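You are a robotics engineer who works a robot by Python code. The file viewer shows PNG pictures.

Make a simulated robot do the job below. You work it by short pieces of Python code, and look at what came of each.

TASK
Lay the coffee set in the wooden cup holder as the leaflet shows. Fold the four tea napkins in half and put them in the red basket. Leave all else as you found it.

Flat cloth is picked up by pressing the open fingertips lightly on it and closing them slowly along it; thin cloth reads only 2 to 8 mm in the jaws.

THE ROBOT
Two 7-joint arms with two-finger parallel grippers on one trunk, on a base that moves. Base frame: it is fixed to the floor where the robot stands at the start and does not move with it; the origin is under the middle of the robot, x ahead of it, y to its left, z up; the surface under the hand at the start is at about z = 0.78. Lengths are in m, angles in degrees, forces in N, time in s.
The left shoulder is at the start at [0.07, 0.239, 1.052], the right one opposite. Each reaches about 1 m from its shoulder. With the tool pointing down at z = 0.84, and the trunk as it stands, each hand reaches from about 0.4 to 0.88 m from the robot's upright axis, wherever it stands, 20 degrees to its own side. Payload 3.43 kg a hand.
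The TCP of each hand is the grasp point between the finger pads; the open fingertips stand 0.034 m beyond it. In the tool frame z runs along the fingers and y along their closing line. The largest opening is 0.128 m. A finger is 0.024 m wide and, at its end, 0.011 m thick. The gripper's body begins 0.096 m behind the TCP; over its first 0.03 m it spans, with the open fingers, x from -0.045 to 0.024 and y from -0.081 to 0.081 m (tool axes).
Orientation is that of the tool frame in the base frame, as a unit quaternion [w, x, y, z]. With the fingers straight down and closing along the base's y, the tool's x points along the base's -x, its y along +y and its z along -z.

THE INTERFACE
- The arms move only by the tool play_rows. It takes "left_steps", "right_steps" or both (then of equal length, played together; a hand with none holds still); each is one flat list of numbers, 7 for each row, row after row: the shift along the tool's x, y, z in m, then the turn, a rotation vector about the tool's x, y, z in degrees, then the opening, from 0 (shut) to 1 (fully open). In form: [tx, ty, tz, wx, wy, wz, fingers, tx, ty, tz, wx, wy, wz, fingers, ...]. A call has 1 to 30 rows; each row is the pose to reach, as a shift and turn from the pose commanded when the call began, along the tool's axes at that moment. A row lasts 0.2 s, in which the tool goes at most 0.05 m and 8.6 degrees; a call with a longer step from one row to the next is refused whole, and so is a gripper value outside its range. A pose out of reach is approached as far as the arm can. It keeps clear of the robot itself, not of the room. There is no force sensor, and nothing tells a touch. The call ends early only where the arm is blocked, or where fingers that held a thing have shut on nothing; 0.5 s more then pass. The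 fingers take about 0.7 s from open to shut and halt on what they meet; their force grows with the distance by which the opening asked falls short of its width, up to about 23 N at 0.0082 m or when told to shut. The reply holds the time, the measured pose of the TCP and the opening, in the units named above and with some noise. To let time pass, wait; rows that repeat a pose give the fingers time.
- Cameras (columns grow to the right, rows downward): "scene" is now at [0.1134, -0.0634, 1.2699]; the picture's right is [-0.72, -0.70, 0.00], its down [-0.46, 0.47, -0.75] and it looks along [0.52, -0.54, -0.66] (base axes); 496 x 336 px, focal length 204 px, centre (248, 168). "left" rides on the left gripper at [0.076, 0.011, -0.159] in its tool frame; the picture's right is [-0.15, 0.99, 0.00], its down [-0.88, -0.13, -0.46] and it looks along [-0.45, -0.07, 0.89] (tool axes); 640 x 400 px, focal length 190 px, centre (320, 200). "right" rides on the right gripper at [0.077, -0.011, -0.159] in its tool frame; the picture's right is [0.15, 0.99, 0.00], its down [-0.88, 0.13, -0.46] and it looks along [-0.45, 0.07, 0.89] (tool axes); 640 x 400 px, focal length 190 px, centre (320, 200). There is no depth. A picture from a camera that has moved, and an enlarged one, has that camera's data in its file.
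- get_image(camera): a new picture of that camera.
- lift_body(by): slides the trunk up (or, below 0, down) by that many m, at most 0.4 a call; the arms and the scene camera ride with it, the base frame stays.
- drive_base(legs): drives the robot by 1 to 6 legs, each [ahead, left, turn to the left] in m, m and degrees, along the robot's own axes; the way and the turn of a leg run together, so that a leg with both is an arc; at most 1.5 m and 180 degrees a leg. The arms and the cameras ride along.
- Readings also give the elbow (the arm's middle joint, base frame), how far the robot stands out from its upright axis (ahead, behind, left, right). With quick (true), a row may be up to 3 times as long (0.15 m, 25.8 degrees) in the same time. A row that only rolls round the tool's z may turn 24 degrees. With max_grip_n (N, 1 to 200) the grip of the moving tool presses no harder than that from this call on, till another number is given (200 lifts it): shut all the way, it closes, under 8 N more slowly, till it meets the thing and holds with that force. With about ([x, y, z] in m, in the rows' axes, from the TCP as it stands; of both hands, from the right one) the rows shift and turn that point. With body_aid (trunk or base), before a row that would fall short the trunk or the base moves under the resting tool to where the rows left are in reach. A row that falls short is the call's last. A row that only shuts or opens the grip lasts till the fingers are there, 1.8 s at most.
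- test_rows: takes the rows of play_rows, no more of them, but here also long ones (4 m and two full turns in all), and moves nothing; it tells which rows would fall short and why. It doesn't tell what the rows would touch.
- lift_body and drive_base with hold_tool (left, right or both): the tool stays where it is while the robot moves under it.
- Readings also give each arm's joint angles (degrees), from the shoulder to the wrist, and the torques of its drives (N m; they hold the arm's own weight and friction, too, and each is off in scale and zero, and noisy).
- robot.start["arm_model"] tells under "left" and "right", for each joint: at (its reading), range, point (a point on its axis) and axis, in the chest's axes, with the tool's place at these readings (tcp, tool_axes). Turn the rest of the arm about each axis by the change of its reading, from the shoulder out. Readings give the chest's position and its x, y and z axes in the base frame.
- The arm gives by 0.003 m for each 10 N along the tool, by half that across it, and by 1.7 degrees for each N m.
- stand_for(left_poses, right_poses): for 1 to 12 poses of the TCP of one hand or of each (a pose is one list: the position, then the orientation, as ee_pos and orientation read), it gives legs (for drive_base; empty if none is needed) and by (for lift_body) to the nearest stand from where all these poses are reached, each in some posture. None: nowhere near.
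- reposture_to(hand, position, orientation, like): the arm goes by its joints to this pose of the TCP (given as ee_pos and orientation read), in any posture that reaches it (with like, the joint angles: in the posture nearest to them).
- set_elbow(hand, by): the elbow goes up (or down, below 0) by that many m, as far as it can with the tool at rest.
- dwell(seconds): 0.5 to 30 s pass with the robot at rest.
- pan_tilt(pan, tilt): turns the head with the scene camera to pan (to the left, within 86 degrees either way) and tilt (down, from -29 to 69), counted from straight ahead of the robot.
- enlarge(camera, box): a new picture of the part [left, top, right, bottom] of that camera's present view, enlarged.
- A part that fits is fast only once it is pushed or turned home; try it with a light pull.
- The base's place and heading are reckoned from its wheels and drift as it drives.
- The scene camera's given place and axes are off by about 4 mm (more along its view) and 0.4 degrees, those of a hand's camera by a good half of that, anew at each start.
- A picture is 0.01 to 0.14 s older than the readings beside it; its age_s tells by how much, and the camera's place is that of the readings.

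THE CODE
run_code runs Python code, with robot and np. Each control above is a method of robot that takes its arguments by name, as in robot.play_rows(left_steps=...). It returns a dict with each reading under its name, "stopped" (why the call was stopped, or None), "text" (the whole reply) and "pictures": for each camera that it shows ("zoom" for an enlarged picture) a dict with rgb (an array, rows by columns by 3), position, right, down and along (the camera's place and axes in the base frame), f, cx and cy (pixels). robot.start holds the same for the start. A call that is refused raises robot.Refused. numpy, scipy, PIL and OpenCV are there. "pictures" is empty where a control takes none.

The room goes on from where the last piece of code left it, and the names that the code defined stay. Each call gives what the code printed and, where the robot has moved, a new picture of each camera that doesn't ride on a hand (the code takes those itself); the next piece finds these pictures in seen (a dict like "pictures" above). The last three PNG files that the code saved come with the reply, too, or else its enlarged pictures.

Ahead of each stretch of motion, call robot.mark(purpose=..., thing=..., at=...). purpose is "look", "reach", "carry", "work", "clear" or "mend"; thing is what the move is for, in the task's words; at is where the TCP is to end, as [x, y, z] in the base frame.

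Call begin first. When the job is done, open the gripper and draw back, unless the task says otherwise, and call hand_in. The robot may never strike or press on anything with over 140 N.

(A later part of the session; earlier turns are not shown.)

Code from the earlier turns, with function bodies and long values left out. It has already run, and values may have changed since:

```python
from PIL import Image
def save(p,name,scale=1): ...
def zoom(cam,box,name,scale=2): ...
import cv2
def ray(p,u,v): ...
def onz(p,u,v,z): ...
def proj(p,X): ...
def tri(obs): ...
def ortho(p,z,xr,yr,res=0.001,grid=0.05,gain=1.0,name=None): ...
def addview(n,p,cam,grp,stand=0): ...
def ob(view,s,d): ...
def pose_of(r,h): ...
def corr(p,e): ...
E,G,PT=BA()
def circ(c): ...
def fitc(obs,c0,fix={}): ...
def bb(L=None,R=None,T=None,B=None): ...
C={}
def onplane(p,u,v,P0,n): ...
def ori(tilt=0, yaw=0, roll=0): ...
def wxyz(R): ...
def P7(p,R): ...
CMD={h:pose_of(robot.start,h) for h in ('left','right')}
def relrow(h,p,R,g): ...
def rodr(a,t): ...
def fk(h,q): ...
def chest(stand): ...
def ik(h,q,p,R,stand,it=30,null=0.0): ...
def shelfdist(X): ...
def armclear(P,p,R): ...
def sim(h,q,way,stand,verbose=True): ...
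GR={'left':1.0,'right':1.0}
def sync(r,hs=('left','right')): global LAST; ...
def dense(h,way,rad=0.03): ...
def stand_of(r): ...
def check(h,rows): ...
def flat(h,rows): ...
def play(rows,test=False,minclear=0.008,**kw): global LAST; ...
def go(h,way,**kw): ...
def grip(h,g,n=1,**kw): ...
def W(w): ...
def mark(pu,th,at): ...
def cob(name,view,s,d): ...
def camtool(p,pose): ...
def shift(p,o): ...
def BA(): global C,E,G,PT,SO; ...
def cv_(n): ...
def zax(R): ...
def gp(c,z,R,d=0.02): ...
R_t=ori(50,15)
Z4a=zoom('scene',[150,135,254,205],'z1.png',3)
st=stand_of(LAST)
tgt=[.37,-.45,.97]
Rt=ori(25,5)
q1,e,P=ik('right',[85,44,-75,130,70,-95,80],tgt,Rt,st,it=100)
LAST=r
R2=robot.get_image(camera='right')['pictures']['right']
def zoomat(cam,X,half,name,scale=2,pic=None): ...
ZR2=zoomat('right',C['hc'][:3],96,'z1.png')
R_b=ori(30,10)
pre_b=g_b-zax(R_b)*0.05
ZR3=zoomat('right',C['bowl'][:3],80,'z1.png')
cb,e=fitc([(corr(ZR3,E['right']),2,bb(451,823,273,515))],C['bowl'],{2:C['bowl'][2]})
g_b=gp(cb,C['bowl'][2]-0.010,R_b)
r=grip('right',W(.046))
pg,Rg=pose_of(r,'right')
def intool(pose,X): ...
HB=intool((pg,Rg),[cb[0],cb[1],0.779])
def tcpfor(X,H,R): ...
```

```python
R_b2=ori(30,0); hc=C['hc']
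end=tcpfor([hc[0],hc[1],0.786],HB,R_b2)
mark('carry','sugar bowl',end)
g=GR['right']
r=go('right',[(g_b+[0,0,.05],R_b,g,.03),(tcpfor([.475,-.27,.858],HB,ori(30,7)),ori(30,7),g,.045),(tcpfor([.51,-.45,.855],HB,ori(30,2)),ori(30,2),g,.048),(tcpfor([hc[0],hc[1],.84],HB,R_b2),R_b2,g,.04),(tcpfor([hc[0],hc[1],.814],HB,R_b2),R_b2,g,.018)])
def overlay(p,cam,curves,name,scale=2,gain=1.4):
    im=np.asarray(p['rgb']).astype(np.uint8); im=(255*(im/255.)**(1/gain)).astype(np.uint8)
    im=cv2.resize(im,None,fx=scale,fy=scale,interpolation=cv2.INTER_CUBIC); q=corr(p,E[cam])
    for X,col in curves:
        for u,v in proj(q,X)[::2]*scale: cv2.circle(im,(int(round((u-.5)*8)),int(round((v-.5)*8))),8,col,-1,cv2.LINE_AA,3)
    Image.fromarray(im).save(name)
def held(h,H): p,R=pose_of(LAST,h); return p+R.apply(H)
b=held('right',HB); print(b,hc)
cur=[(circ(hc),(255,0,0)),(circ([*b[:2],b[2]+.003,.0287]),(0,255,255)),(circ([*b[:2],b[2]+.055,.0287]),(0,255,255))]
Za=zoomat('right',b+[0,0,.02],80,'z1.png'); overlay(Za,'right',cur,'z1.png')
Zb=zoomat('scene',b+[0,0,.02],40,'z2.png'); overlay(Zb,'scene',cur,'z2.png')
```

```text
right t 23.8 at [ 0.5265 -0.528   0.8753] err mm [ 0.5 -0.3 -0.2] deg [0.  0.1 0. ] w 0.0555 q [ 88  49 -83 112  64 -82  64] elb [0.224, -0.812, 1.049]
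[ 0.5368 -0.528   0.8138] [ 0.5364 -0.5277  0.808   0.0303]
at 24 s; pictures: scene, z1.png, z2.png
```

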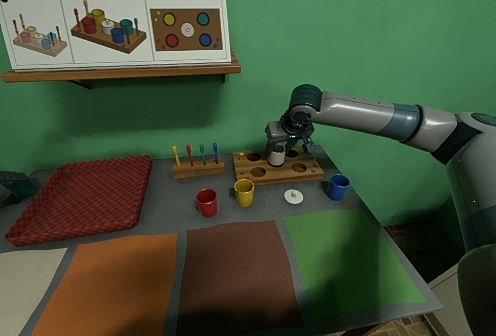

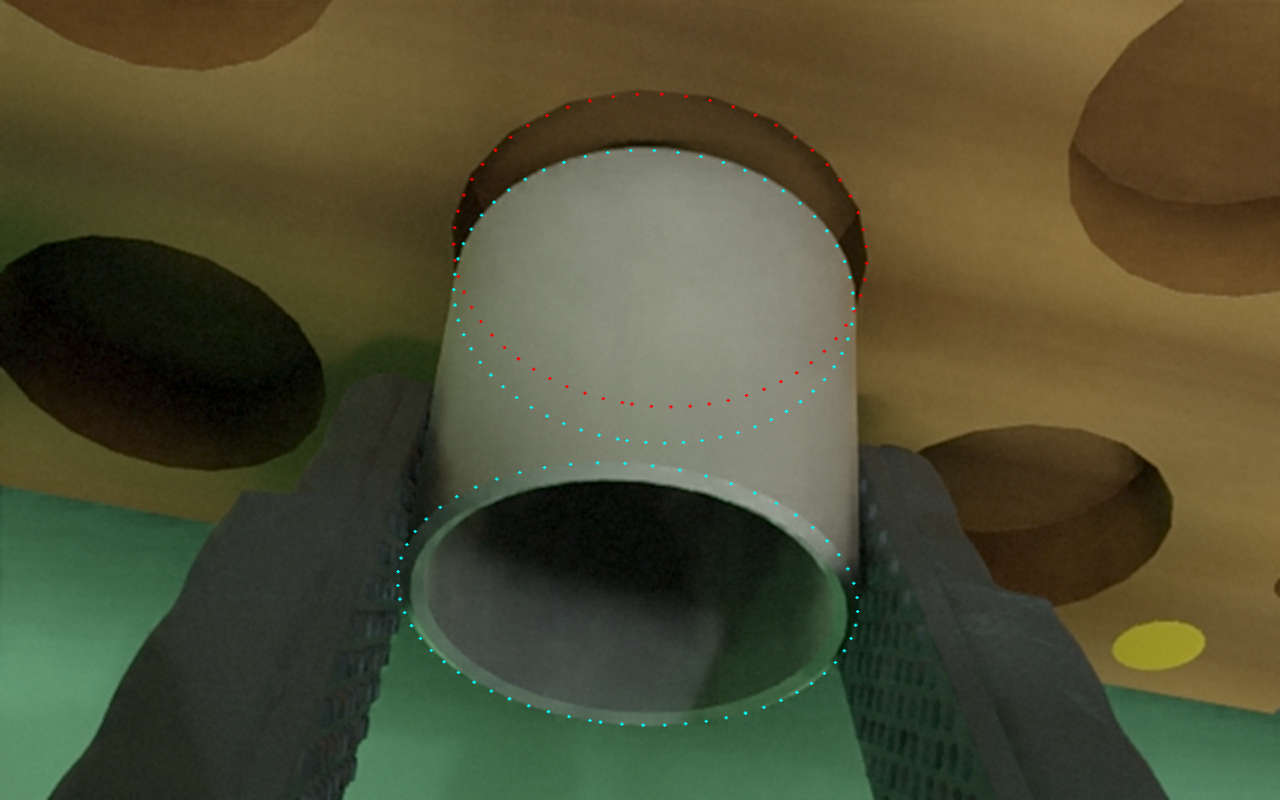

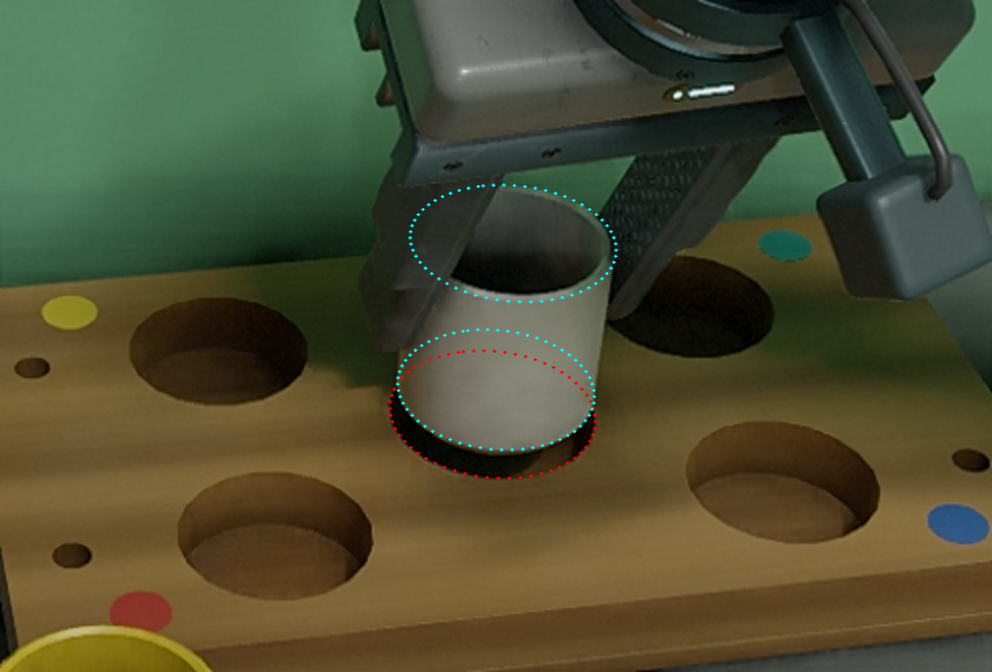

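```python
for k,vw,s,d in [('hr','Z3a',3,bb(T=432)),('hc','Z3a',3,bb(T=314)),('hc','ZRb',2,bb(B=628)),('hr','ZRb',2,bb(B=544))]:
    print(k,fitc([(vw,s,d)],C[k],{0:C[k][0],1:C[k][1],3:C[k][3]}))
end=tcpfor([hc[0]-.0002,hc[1]+.0002,0.7838],HB,R_b2)
r=go('right',[(end,R_b2,g,.009)]); print(r['right_joint torques'])
b=held('right',HB); print(b)
cur=[(circ(hc),(255,0,0)),(circ([*b[:2],b[2]+.055,.0287]),(0,255,255))]
Za=zoomat('right',b+[0,0,.03],80,'z1.png'); overlay(Za,'right',cur,'z1.png')
```

```text
hr (array([ 0.4994, -0.4502,  0.788 ,  0.0272]), 0.0)
hc (array([ 0.5364, -0.5277,  0.7881,  0.0303]), 0.0)
hc (array([ 0.5364, -0.5277,  0.7885,  0.0303]), 0.0)
hr (array([ 0.4994, -0.4502,  0.7889,  0.0272]), 0.0)
right t 25.0 at [ 0.5256 -0.5276  0.8504] err mm [-0.2 -0.1  5.1] deg [ 0.  -0.3  0. ] w 0.0555 q [ 86  49 -84 113  62 -80  64] elb [0.222, -0.813, 1.035]
[16.71, -0.44, 7.38, 0.77, 0.77, 0.12, 0.07]
[ 0.5362 -0.5276  0.789 ]
at 25 s; pictures: scene, z1.png
```

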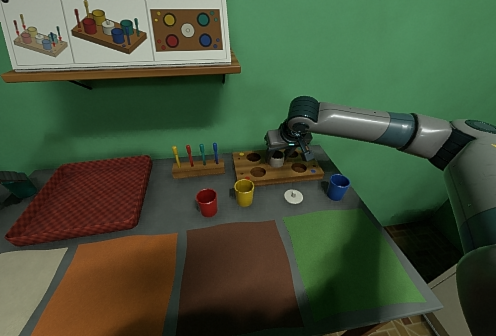

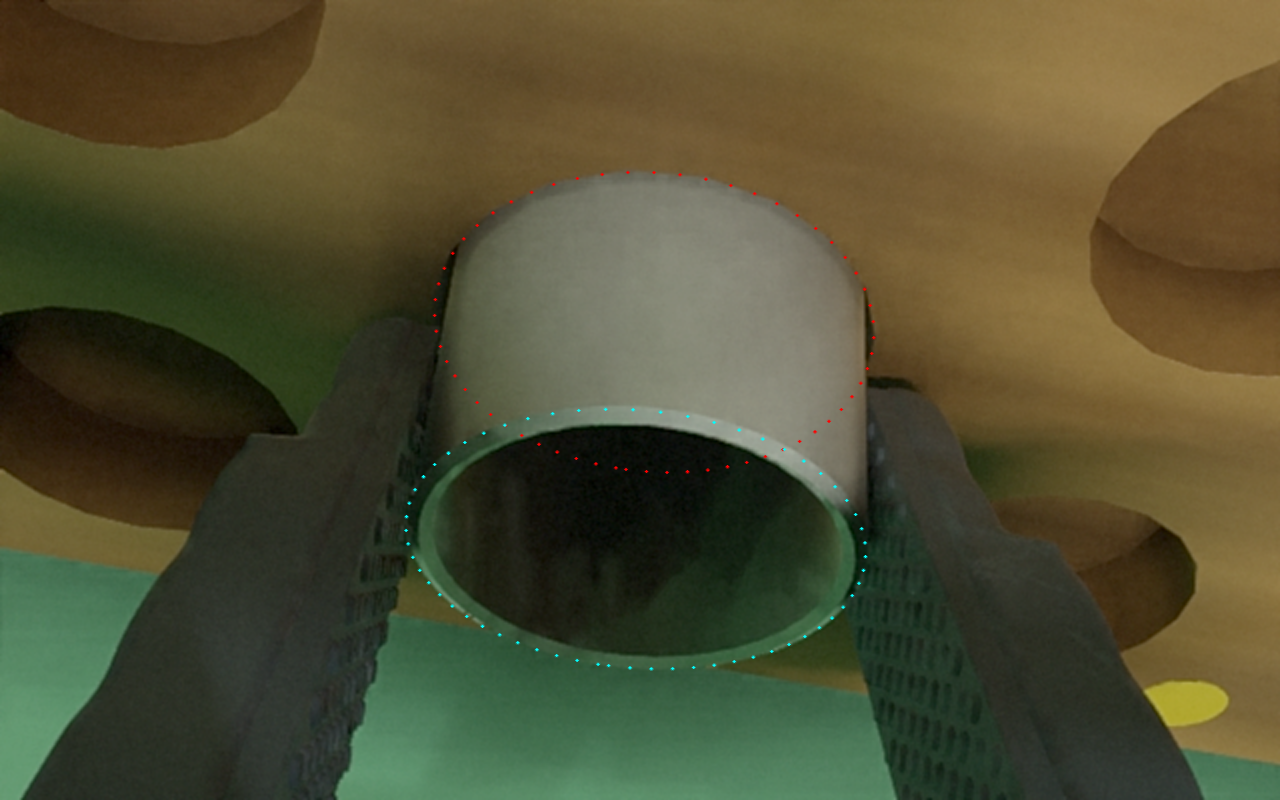

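```python
p0=CMD['right'][0]; R_l=ori(10,0); lid=C['lid']
g_l=gp(lid,0.7985,R_l,0.028); pre_l=g_l+[0,0,.035]
mark('clear','sugar bowl',p0+[-.03,0,.06])
r=play({'right':[(p0+[0,0,.004],R_b2,W(.075))]*2})
mark('reach','lid',g_l)
r=go('right',[(p0+[-.025,0,.055],R_b2,W(.075),.03),([.40,-.533,.89],ori(14),W(.045),.045),(pre_l,R_l,W(.04),.022)])
cur=[(circ(lid),(255,0,0)),(circ([*lid[:2],.8062,.007]),(0,255,255))]
Za=zoomat('right',lid[:3]+[0,0,.01],64,'z1.png'); overlay(Za,'right',cur,'z1.png')
Zb=zoomat('scene',[*hc[:2],.83],40,'z2.png'); overlay(Zb,'scene',[(circ([*hc[:2],.8435,.0287]),(0,255,255))],'z2.png')
```

```text
right t 25.7 at [ 0.525  -0.5277  0.8485] err mm [-0.8 -0.2 -0.8] deg [-0.1 -0.1 -0. ] w 0.0744 q [ 86  49 -84 113  61 -80  65] elb [0.222, -0.813, 1.034]
right t 27.5 at [ 0.3767 -0.534   0.8608] err mm [-0.5 -0.  -0.3] deg [-0.1 -0.2 -0. ] w 0.0415 q [ 90  55 -82 126  84 -93  70] elb [0.193, -0.84, 1.055]
at 27 s; pictures: scene, z1.png, z2.png
```

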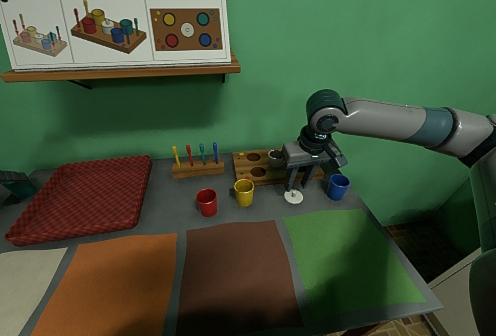

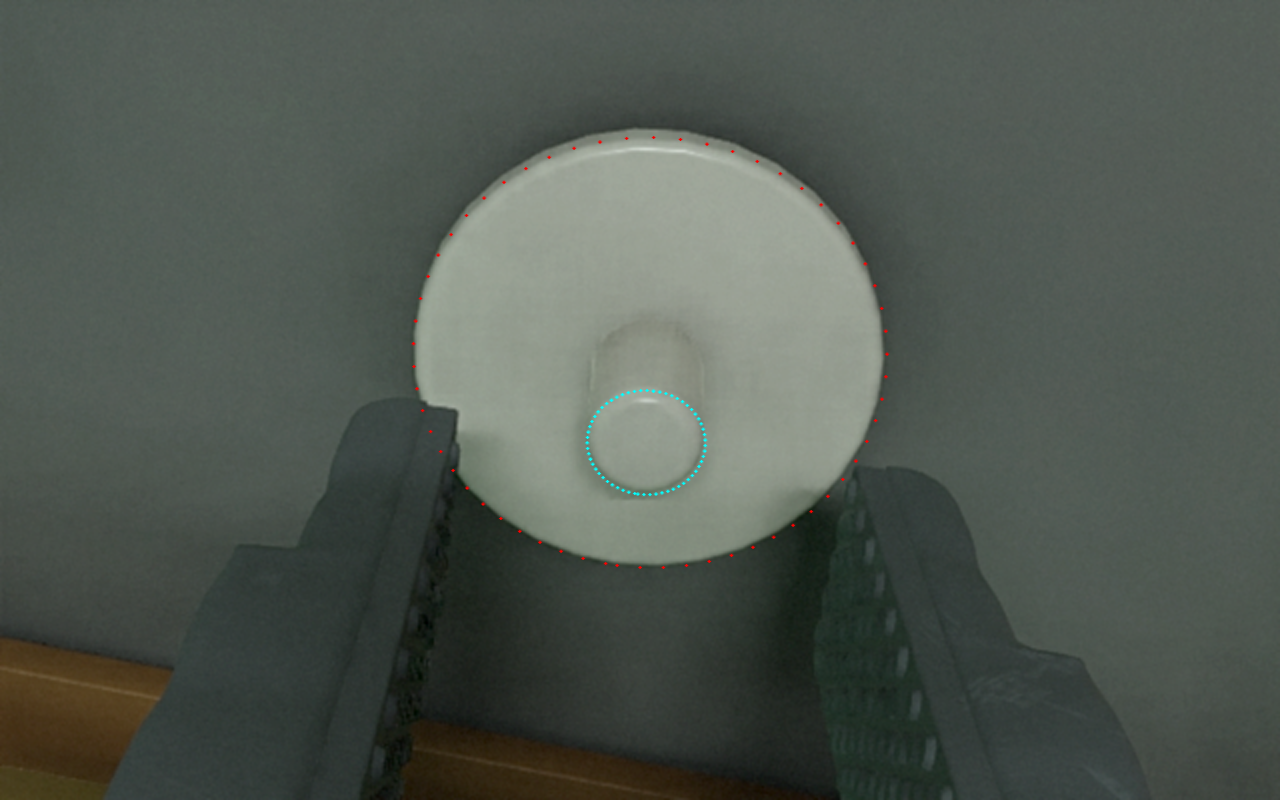

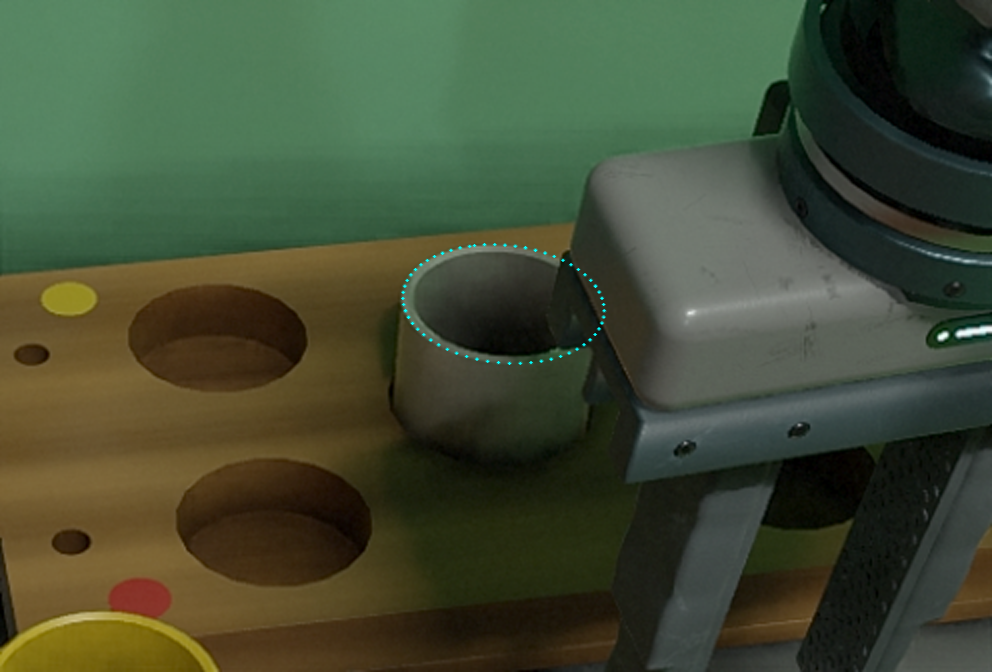

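```python
g_l=gp([lid[0]-.0002,lid[1]],0.799,R_l,0.028)
r=go('right',[(g_l,R_l,W(.032),.018)])
r=grip('right',W(.004))
HL=intool(pose_of(r,'right'),[lid[0]-.0003,lid[1],0.779]); print(HL); HL[1]=0
g=GR['right']
end=tcpfor([hc[0],hc[1],0.838],HL,R_l)
mark('carry','lid',end)
r=go('right',[(g_l+[.01,0,.06],R_l,g,.035),(tcpfor([.47,hc[1],.872],HL,R_l),R_l,g,.045),(tcpfor([hc[0],hc[1],.866],HL,R_l),R_l,g,.035),(tcpfor([hc[0],hc[1],.849],HL,R_l),R_l,g,.015)])
b=held('right',HL); print(b)
cur=[(circ([*hc[:2],.8435,.0287]),(255,0,0)),(circ([*b[:2],b[2]+.008,.0299]),(0,255,255))]
Za=zoomat('right',b,64,'z1.png'); overlay(Za,'right',cur,'z1.png')
Zb=zoomat('scene',b,40,'z2.png'); overlay(Zb,'scene',cur,'z2.png')
```

```text
right t 28.7 at [ 0.3764 -0.5346  0.8263] err mm [-0.6 -0.6 -0.3] deg [-0.2  0.  -0. ] w 0.0313 q [ 86  55 -84 126  80 -91  70] elb [0.191, -0.841, 1.037]
right t 29.3 at [ 0.3764 -0.534   0.8264] err mm [-0.6 -0.  -0.2] deg [-0.3  0.1 -0. ] w 0.0127 q [ 86  55 -84 126  80 -91  71] elb [0.192, -0.84, 1.037]
[0.0028 0.0003 0.0476]
right t 31.4 at [ 0.5306 -0.5277  0.8966] err mm [-0.3 -0.   0.2] deg [-0.3  0.1 -0. ] w 0.0127 q [ 93  42 -82  94  85 -93  52] elb [0.259, -0.772, 1.075]
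[ 0.536  -0.528   0.8492]
at 31 s; pictures: scene, z1.png, z2.png
```

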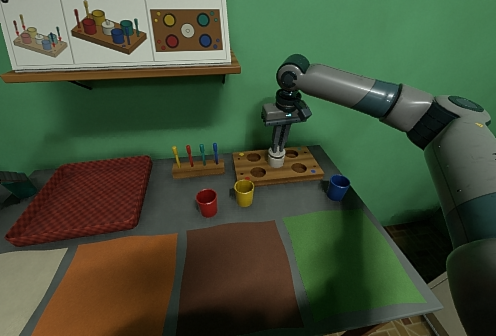

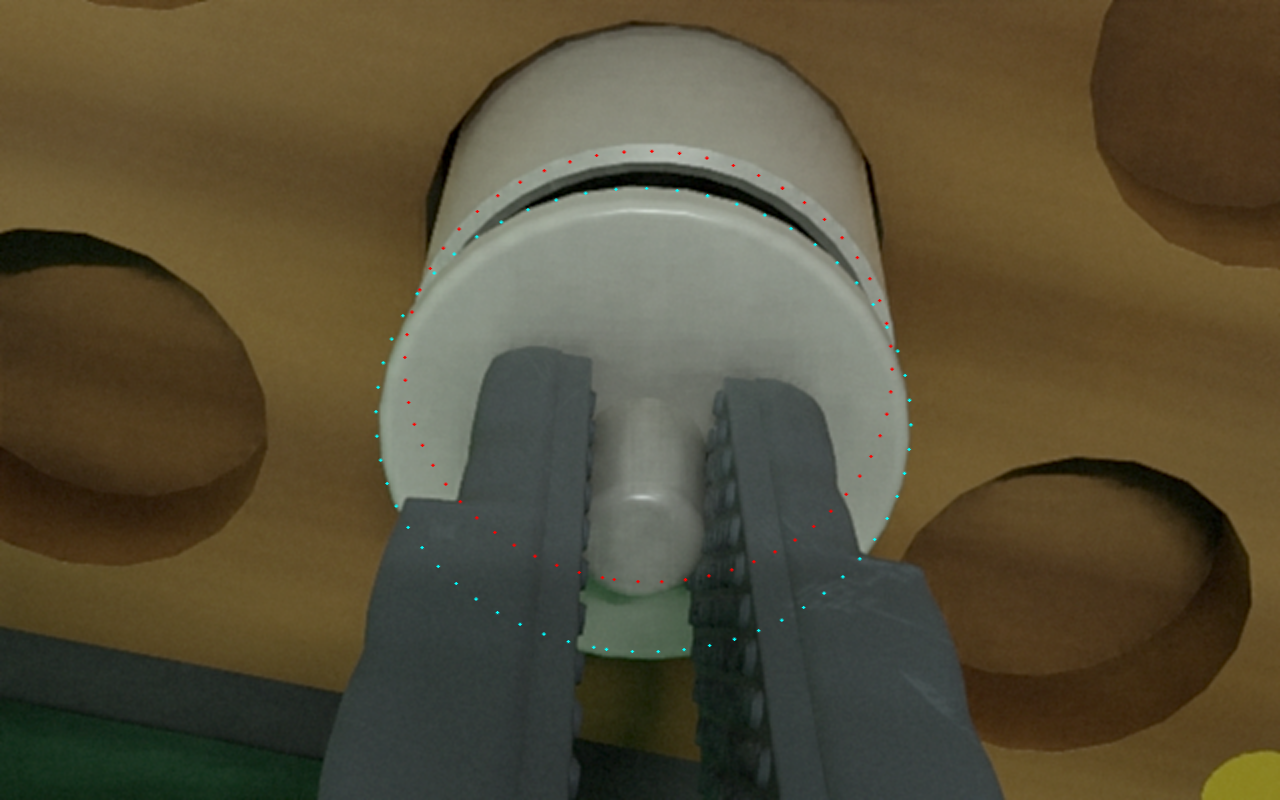

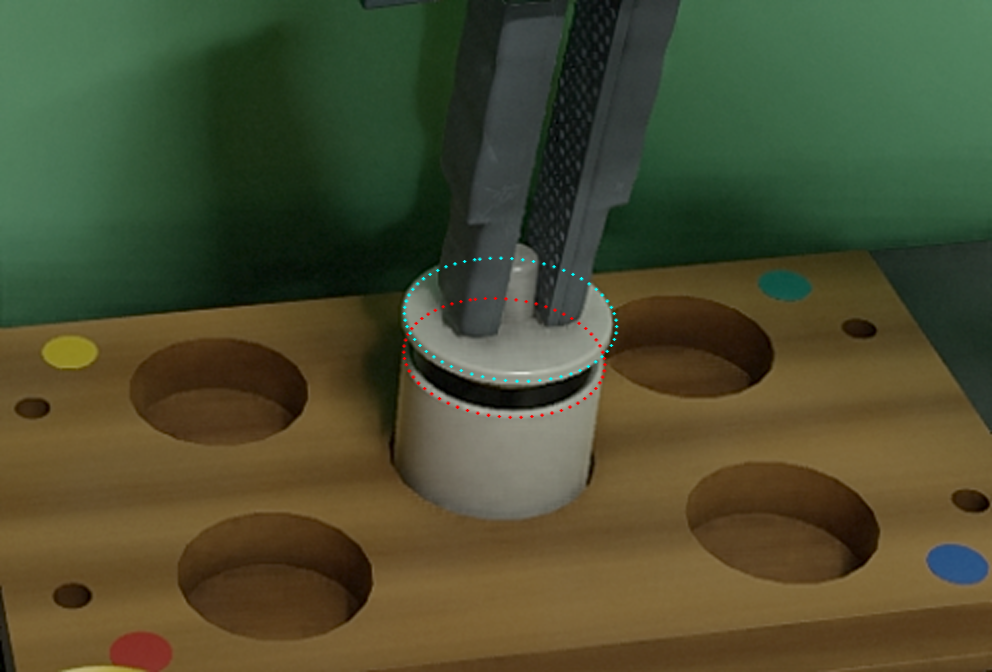

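```python
end=tcpfor([hc[0]-.0006,hc[1]+.0004,0.836],HL,R_l)
r=go('right',[(end,R_l,g,.005)])
b=held('right',HL); print(b)
cur=[(circ([*b[:2],b[2]+.008,.0299]),(0,255,255))]
Zb=zoomat('scene',b,40,'z2.png'); overlay(Zb,'scene',cur,'z2.png')
Za=zoomat('right',b,64,'z1.png')
```

```text
right t 32.4 at [ 0.53   -0.5274  0.8854] err mm [-0.3 -0.1  2. ] deg [-0.2  0.  -0. ] w 0.0127 q [ 92  42 -82  95  84 -93  52] elb [0.258, -0.773, 1.068]
[ 0.5355 -0.5276  0.838 ]
at 32 s; pictures: scene, z2.png, z1.png
```

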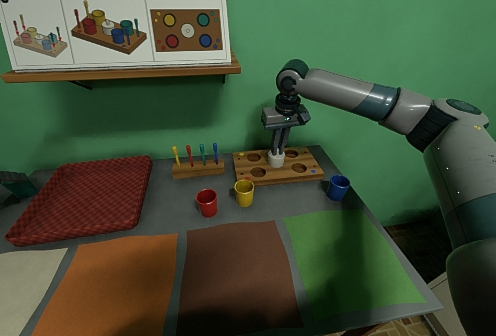

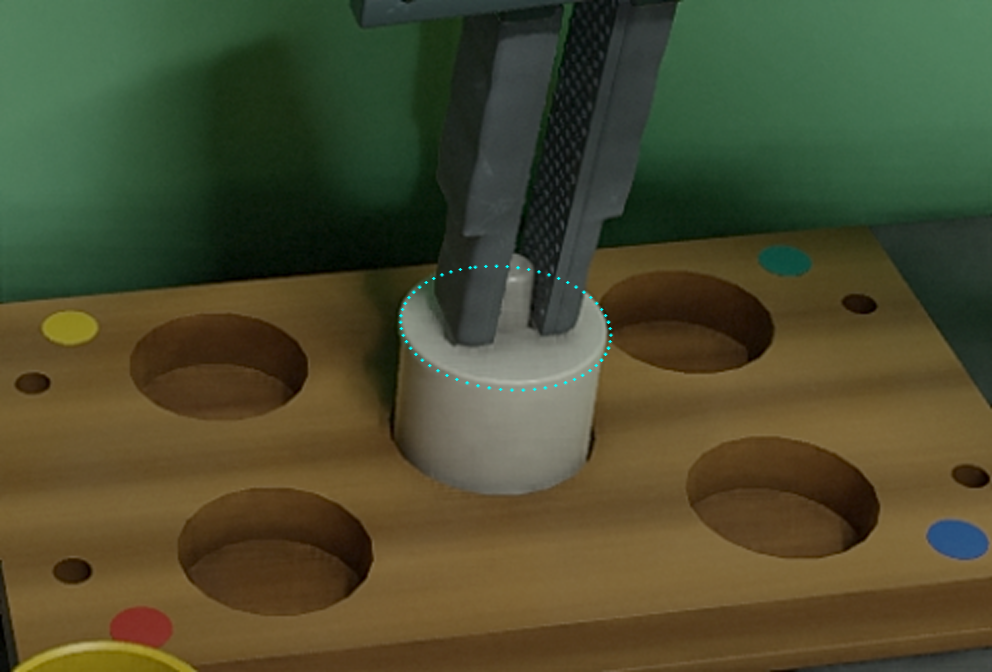

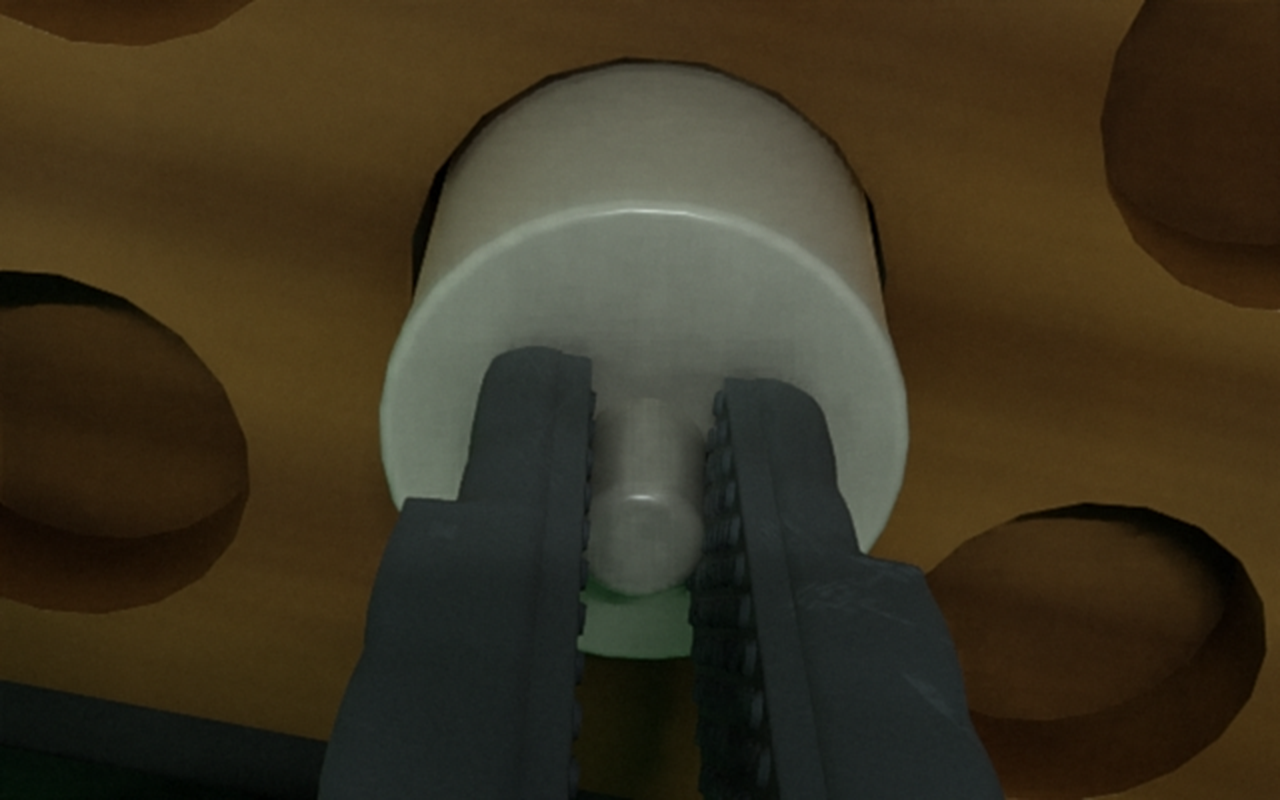

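```python
p0=CMD['right'][0]
mark('clear','lid',p0+[0,0,.04])
r=play({'right':[(p0+[0,0,.002],R_l,W(.035))]*2})
R_bl=ori(20,-5); blue=C['blue']; g_bl=gp(blue,0.846-0.018,R_bl); pre_bl=g_bl-zax(R_bl)*0.055
mark('reach','blue cup',g_bl)
r=go('right',[(p0+[-.008,0,.04],R_l,W(.04),.03),(pre_bl+[0.02,0.01,.03],R_bl,W(.08),.045),(pre_bl,R_bl,W(.08),.025)])
cur=[(circ(blue),(255,0,0)),(circ([*blue[:2],.7815,.0247]),(255,0,0))]
Za=zoomat('right',blue[:3]-[0,0,.02],80,'z1.png'); overlay(Za,'right',cur,'z1.png')
teal=C['teal']; cur=[(circ(teal),(255,0,0)),(circ([*teal[:2],.7815,.0247]),(255,0,0))]
ZL2=zoomat('left',teal[:3]-[0,0,.02],64,'z2.png'); overlay(ZL2,'left',cur,'z2.png',gain=1.7)
Zb=zoomat('scene',[*hc[:2],.83],40,'z3.png')
```

```text
right t 33.2 at [ 0.5301 -0.5274  0.8854] err mm [-0.2 -0.1  0. ] deg [-0.2  0.1 -0. ] w 0.0347 q [ 92  42 -82  95  84 -93  52] elb [0.258, -0.773, 1.068]
right t 35.8 at [ 0.3344 -0.666   0.8984] err mm [-0.3 -0.4 -0.1] deg [0.1 0.1 0. ] w 0.0797 q [ 92  78 -79 134  82 -89  60] elb [0.043, -0.92, 1.063]
at 36 s; pictures: scene, z1.png, z2.png, z3.png
```

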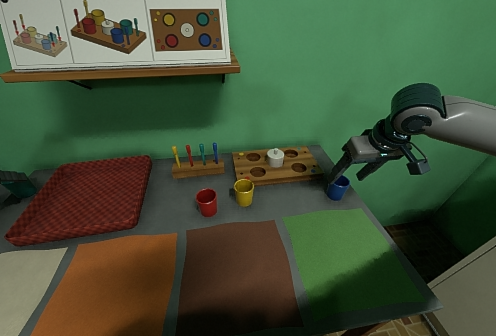

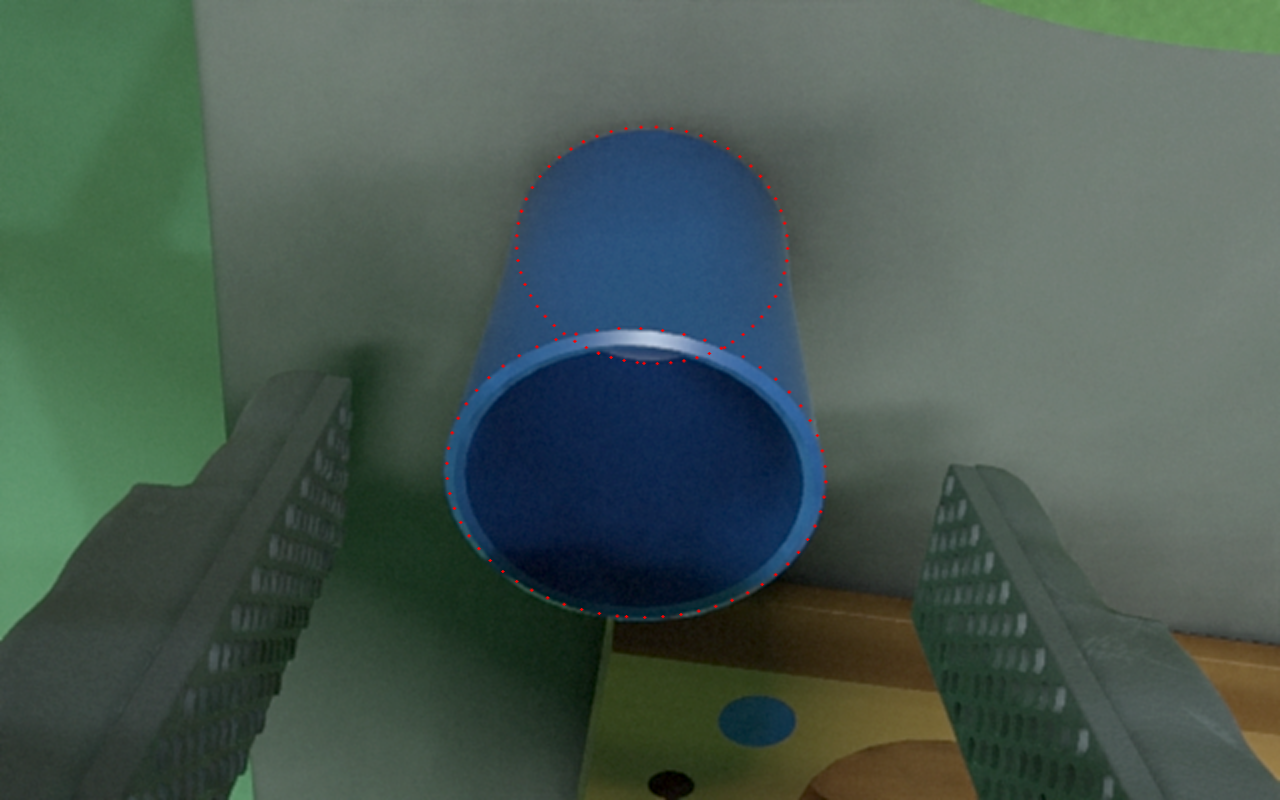

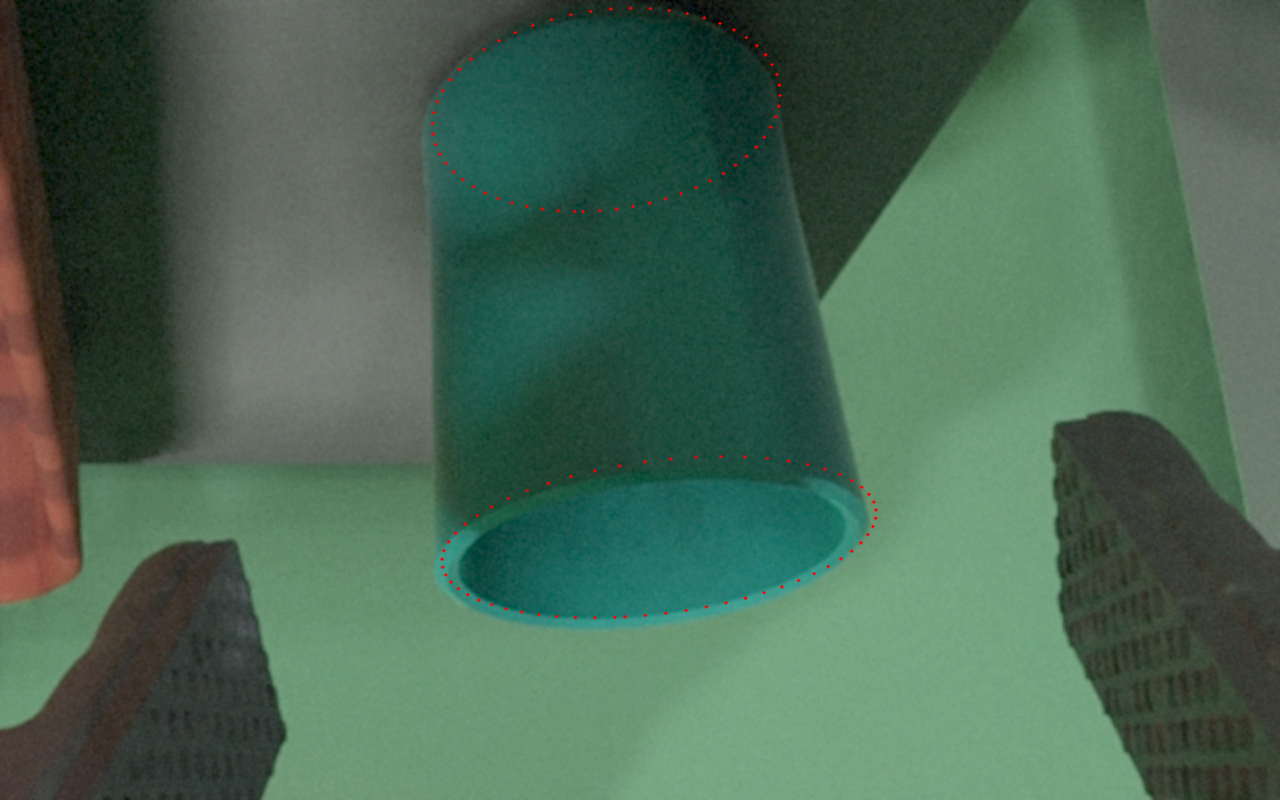

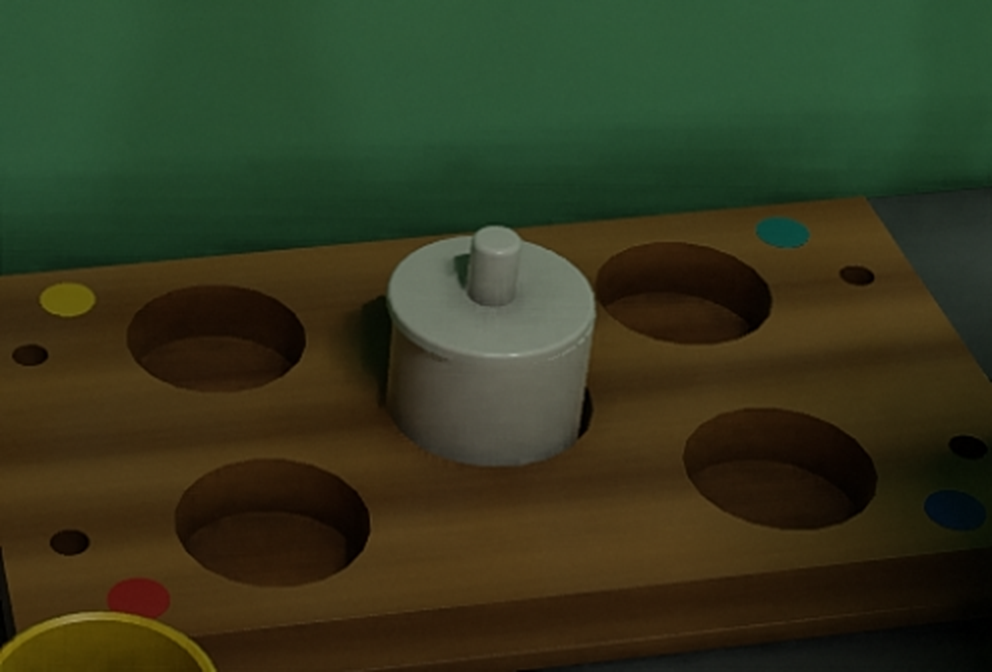

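```python
print(fitc([(corr(ZL2,E['left']),2,bb(434,869,462,629))],teal,{3:.029}))
ct,e=fitc([(corr(ZL2,E['left']),2,bb(434,869,462,629))],teal,{2:.8465,3:.029}); print(ct,e)
ct=np.array([ct[0],ct[1]])
g_t=gp(ct,0.846-0.017,R_t); ht=C['ht']
HT=intool((g_t,R_t),[*ct,0.779])
def tealway(g):
    R1=ori(50,5);R2=ori(50,-20);R3=ori(50,-35)
    return [(g_t+[-.01,0,.055],R_t,g,.03),(tcpfor([.52,.17,.855],HT,R1),R1,g,.048),(tcpfor([.49,-.25,.87],HT,R2),R2,g,.048),(tcpfor([.515,-.5,.885],HT,R3),R3,g,.045),(tcpfor([ht[0],ht[1],.875],HT,R3),R3,g,.04),(tcpfor([ht[0],ht[1],.815],HT,R3),R3,g,.022)]
w=[(g_t,R_t,.6,.03)]+tealway(.4)+[(tcpfor([ht[0],ht[1],.786],HT,ori(50,-35)),ori(50,-35),.4,.02)]
print(robot.test_rows(left_steps=[x for p,R,g_,s in w for x in relrow('left',p,R,g_)])['text'])
print(check('left',dense('left',w)))
```

```text
(array([0.6058, 0.2967, 0.848 , 0.029 ]), 2.14)
[0.6092 0.2974 0.8465 0.029 ] 2.85
every row is in reach
{'clear': 0.04, 'err': np.float64(0.0), 'marg': 9, 'q': array([ 84., -14., -90.,  66.,  44., -57.,  59.])}
at 36 s; pictures: scene
```

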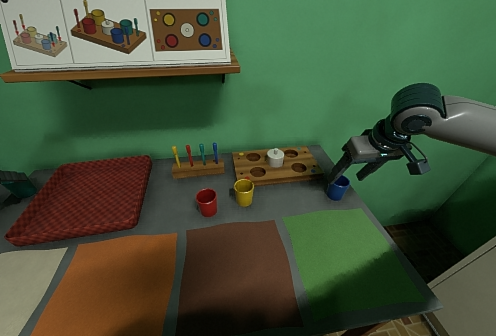

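```python
ct=np.array([0.6075,0.2972]); g_t=gp(ct,0.846-0.017,R_t)
mark('reach','teal cup',g_t)
r=go('left',[(g_t,R_t,W(.08),.025)])
r=grip('left',W(.046))
HT=intool(pose_of(r,'left'),[*ct,0.779]); print(HT); HT[1]=0
R3=ori(50,-35)
mark('carry','teal cup',tcpfor([ht[0],ht[1],.788],HT,R3))
r=go('left',tealway(GR['left']))
def cupcurves(b,hole): return [(circ(hole),(255,0,0)),(circ([*b[:2],b[2]+.0025,.0247]),(0,255,255)),(circ([*b[:2],b[2]+.067,.029]),(0,255,255))]
b=held('left',HT); print(b,ht); cur=cupcurves(b,ht)
Za=zoomat('left',b+[0,0,.025],80,'z1.png'); overlay(Za,'left',cur,'z1.png')
Zb=zoomat('scene',b+[0,0,.02],40,'z2.png'); overlay(Zb,'scene',cur,'z2.png')
Zc=zoomat('right',b+[0,0,.02],64,'z3.png'); overlay(Zc,'right',cur,'z3.png')
```

```text
left t 37.1 at [0.5924 0.2934 0.8425] err mm [-0.3  0.2  0.6] deg [-0.1  0.  -0.1] w 0.0818 q [ 80  70 -86  95  46 -51  57] elb [0.098, 0.361, 1.025]
left t 37.8 at [0.5923 0.2929 0.8429] err mm [-0.4 -0.3  1. ] deg [-0.1  0.1 -0.1] w 0.0555 q [ 80  70 -86  95  46 -51  57] elb [0.098, 0.361, 1.025]
[0.0387 0.0003 0.0533]
left t 44.0 at [ 0.5594 -0.5957  0.8799] err mm [-0.9  0.2  1. ] deg [-0.2 -0.  -0. ] w 0.0555 q [ 87 -13 -88  69  45 -60  58] elb [0.33, -0.1599, 1.027]
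[ 0.5725 -0.6051  0.8161] [ 0.5734 -0.605   0.8079  0.0272]
at 44 s; pictures: scene, z1.png, z2.png, z3.png
```

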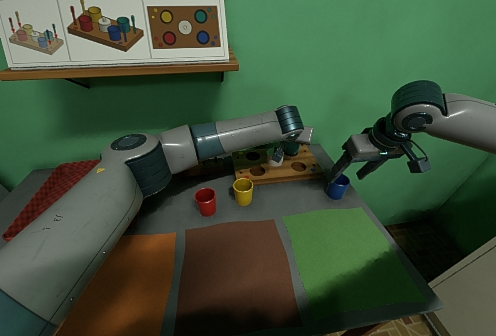

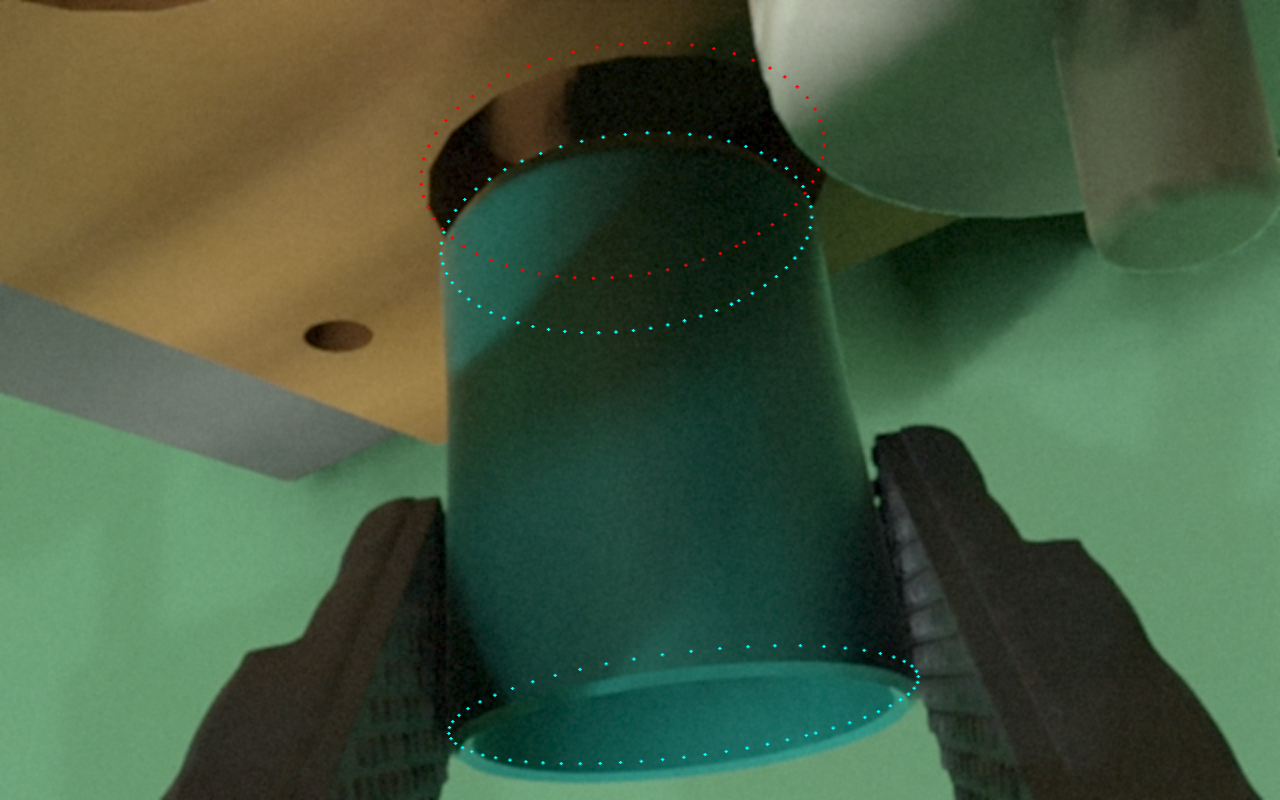

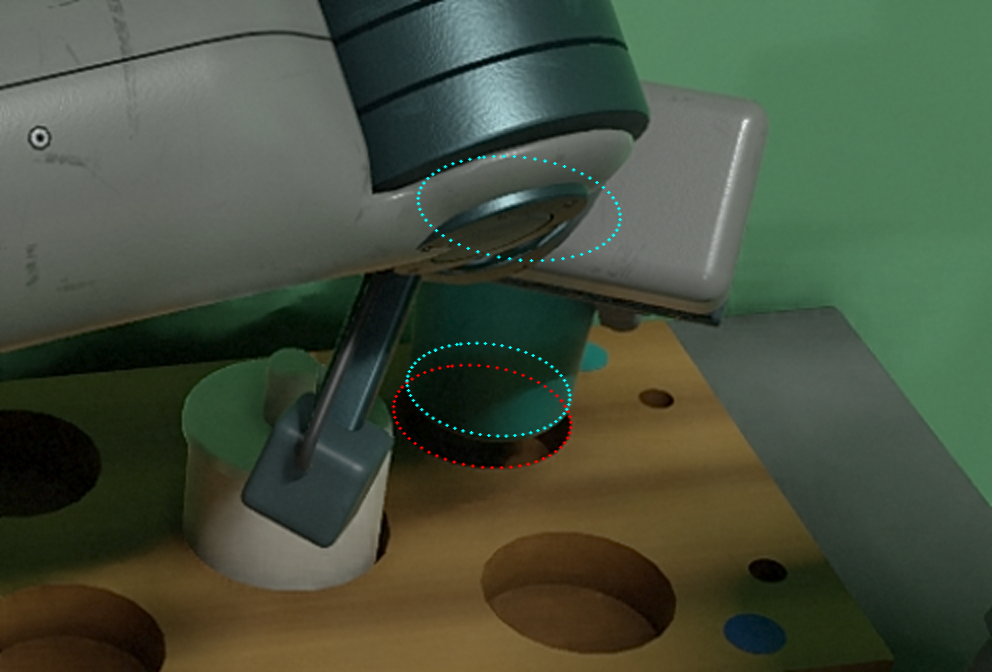

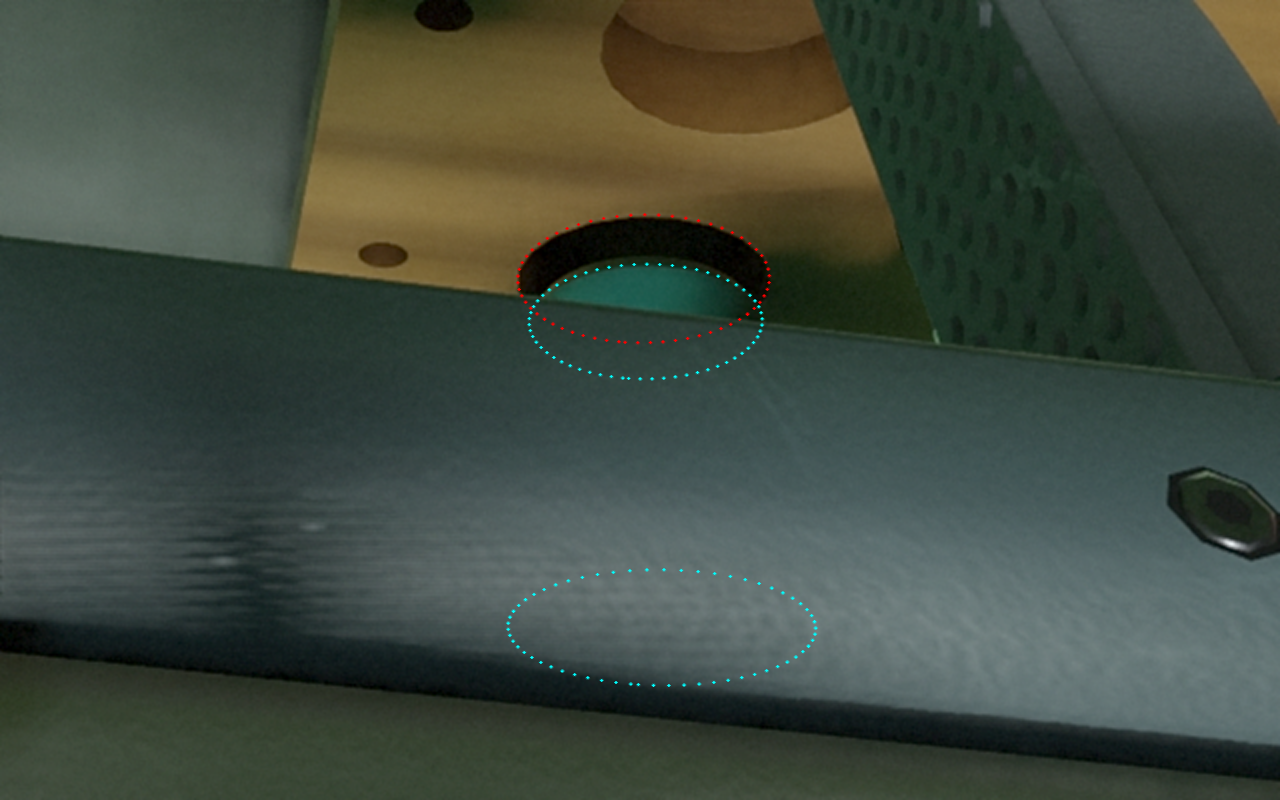

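```python
g=GR['left']
end=tcpfor([ht[0]+.0008,ht[1]+.0002,.7855],HT,R3)
r=go('left',[(end,R3,g,.009)])
b=held('left',HT); print(b); cur=cupcurves(b,ht)
Za=zoomat('left',b+[0,0,.035],80,'z1.png'); overlay(Za,'left',cur,'z1.png')
```

```text
left t 45.3 at [ 0.5599 -0.5952  0.8526] err mm [-1.2  0.5  3.2] deg [-0.3 -0.2 -0.1] w 0.0555 q [ 84 -13 -90  69  42 -58  60] elb [0.328, -0.159, 1.013]
[ 0.5732 -0.6047  0.7888]
at 45 s; pictures: scene, z1.png
```

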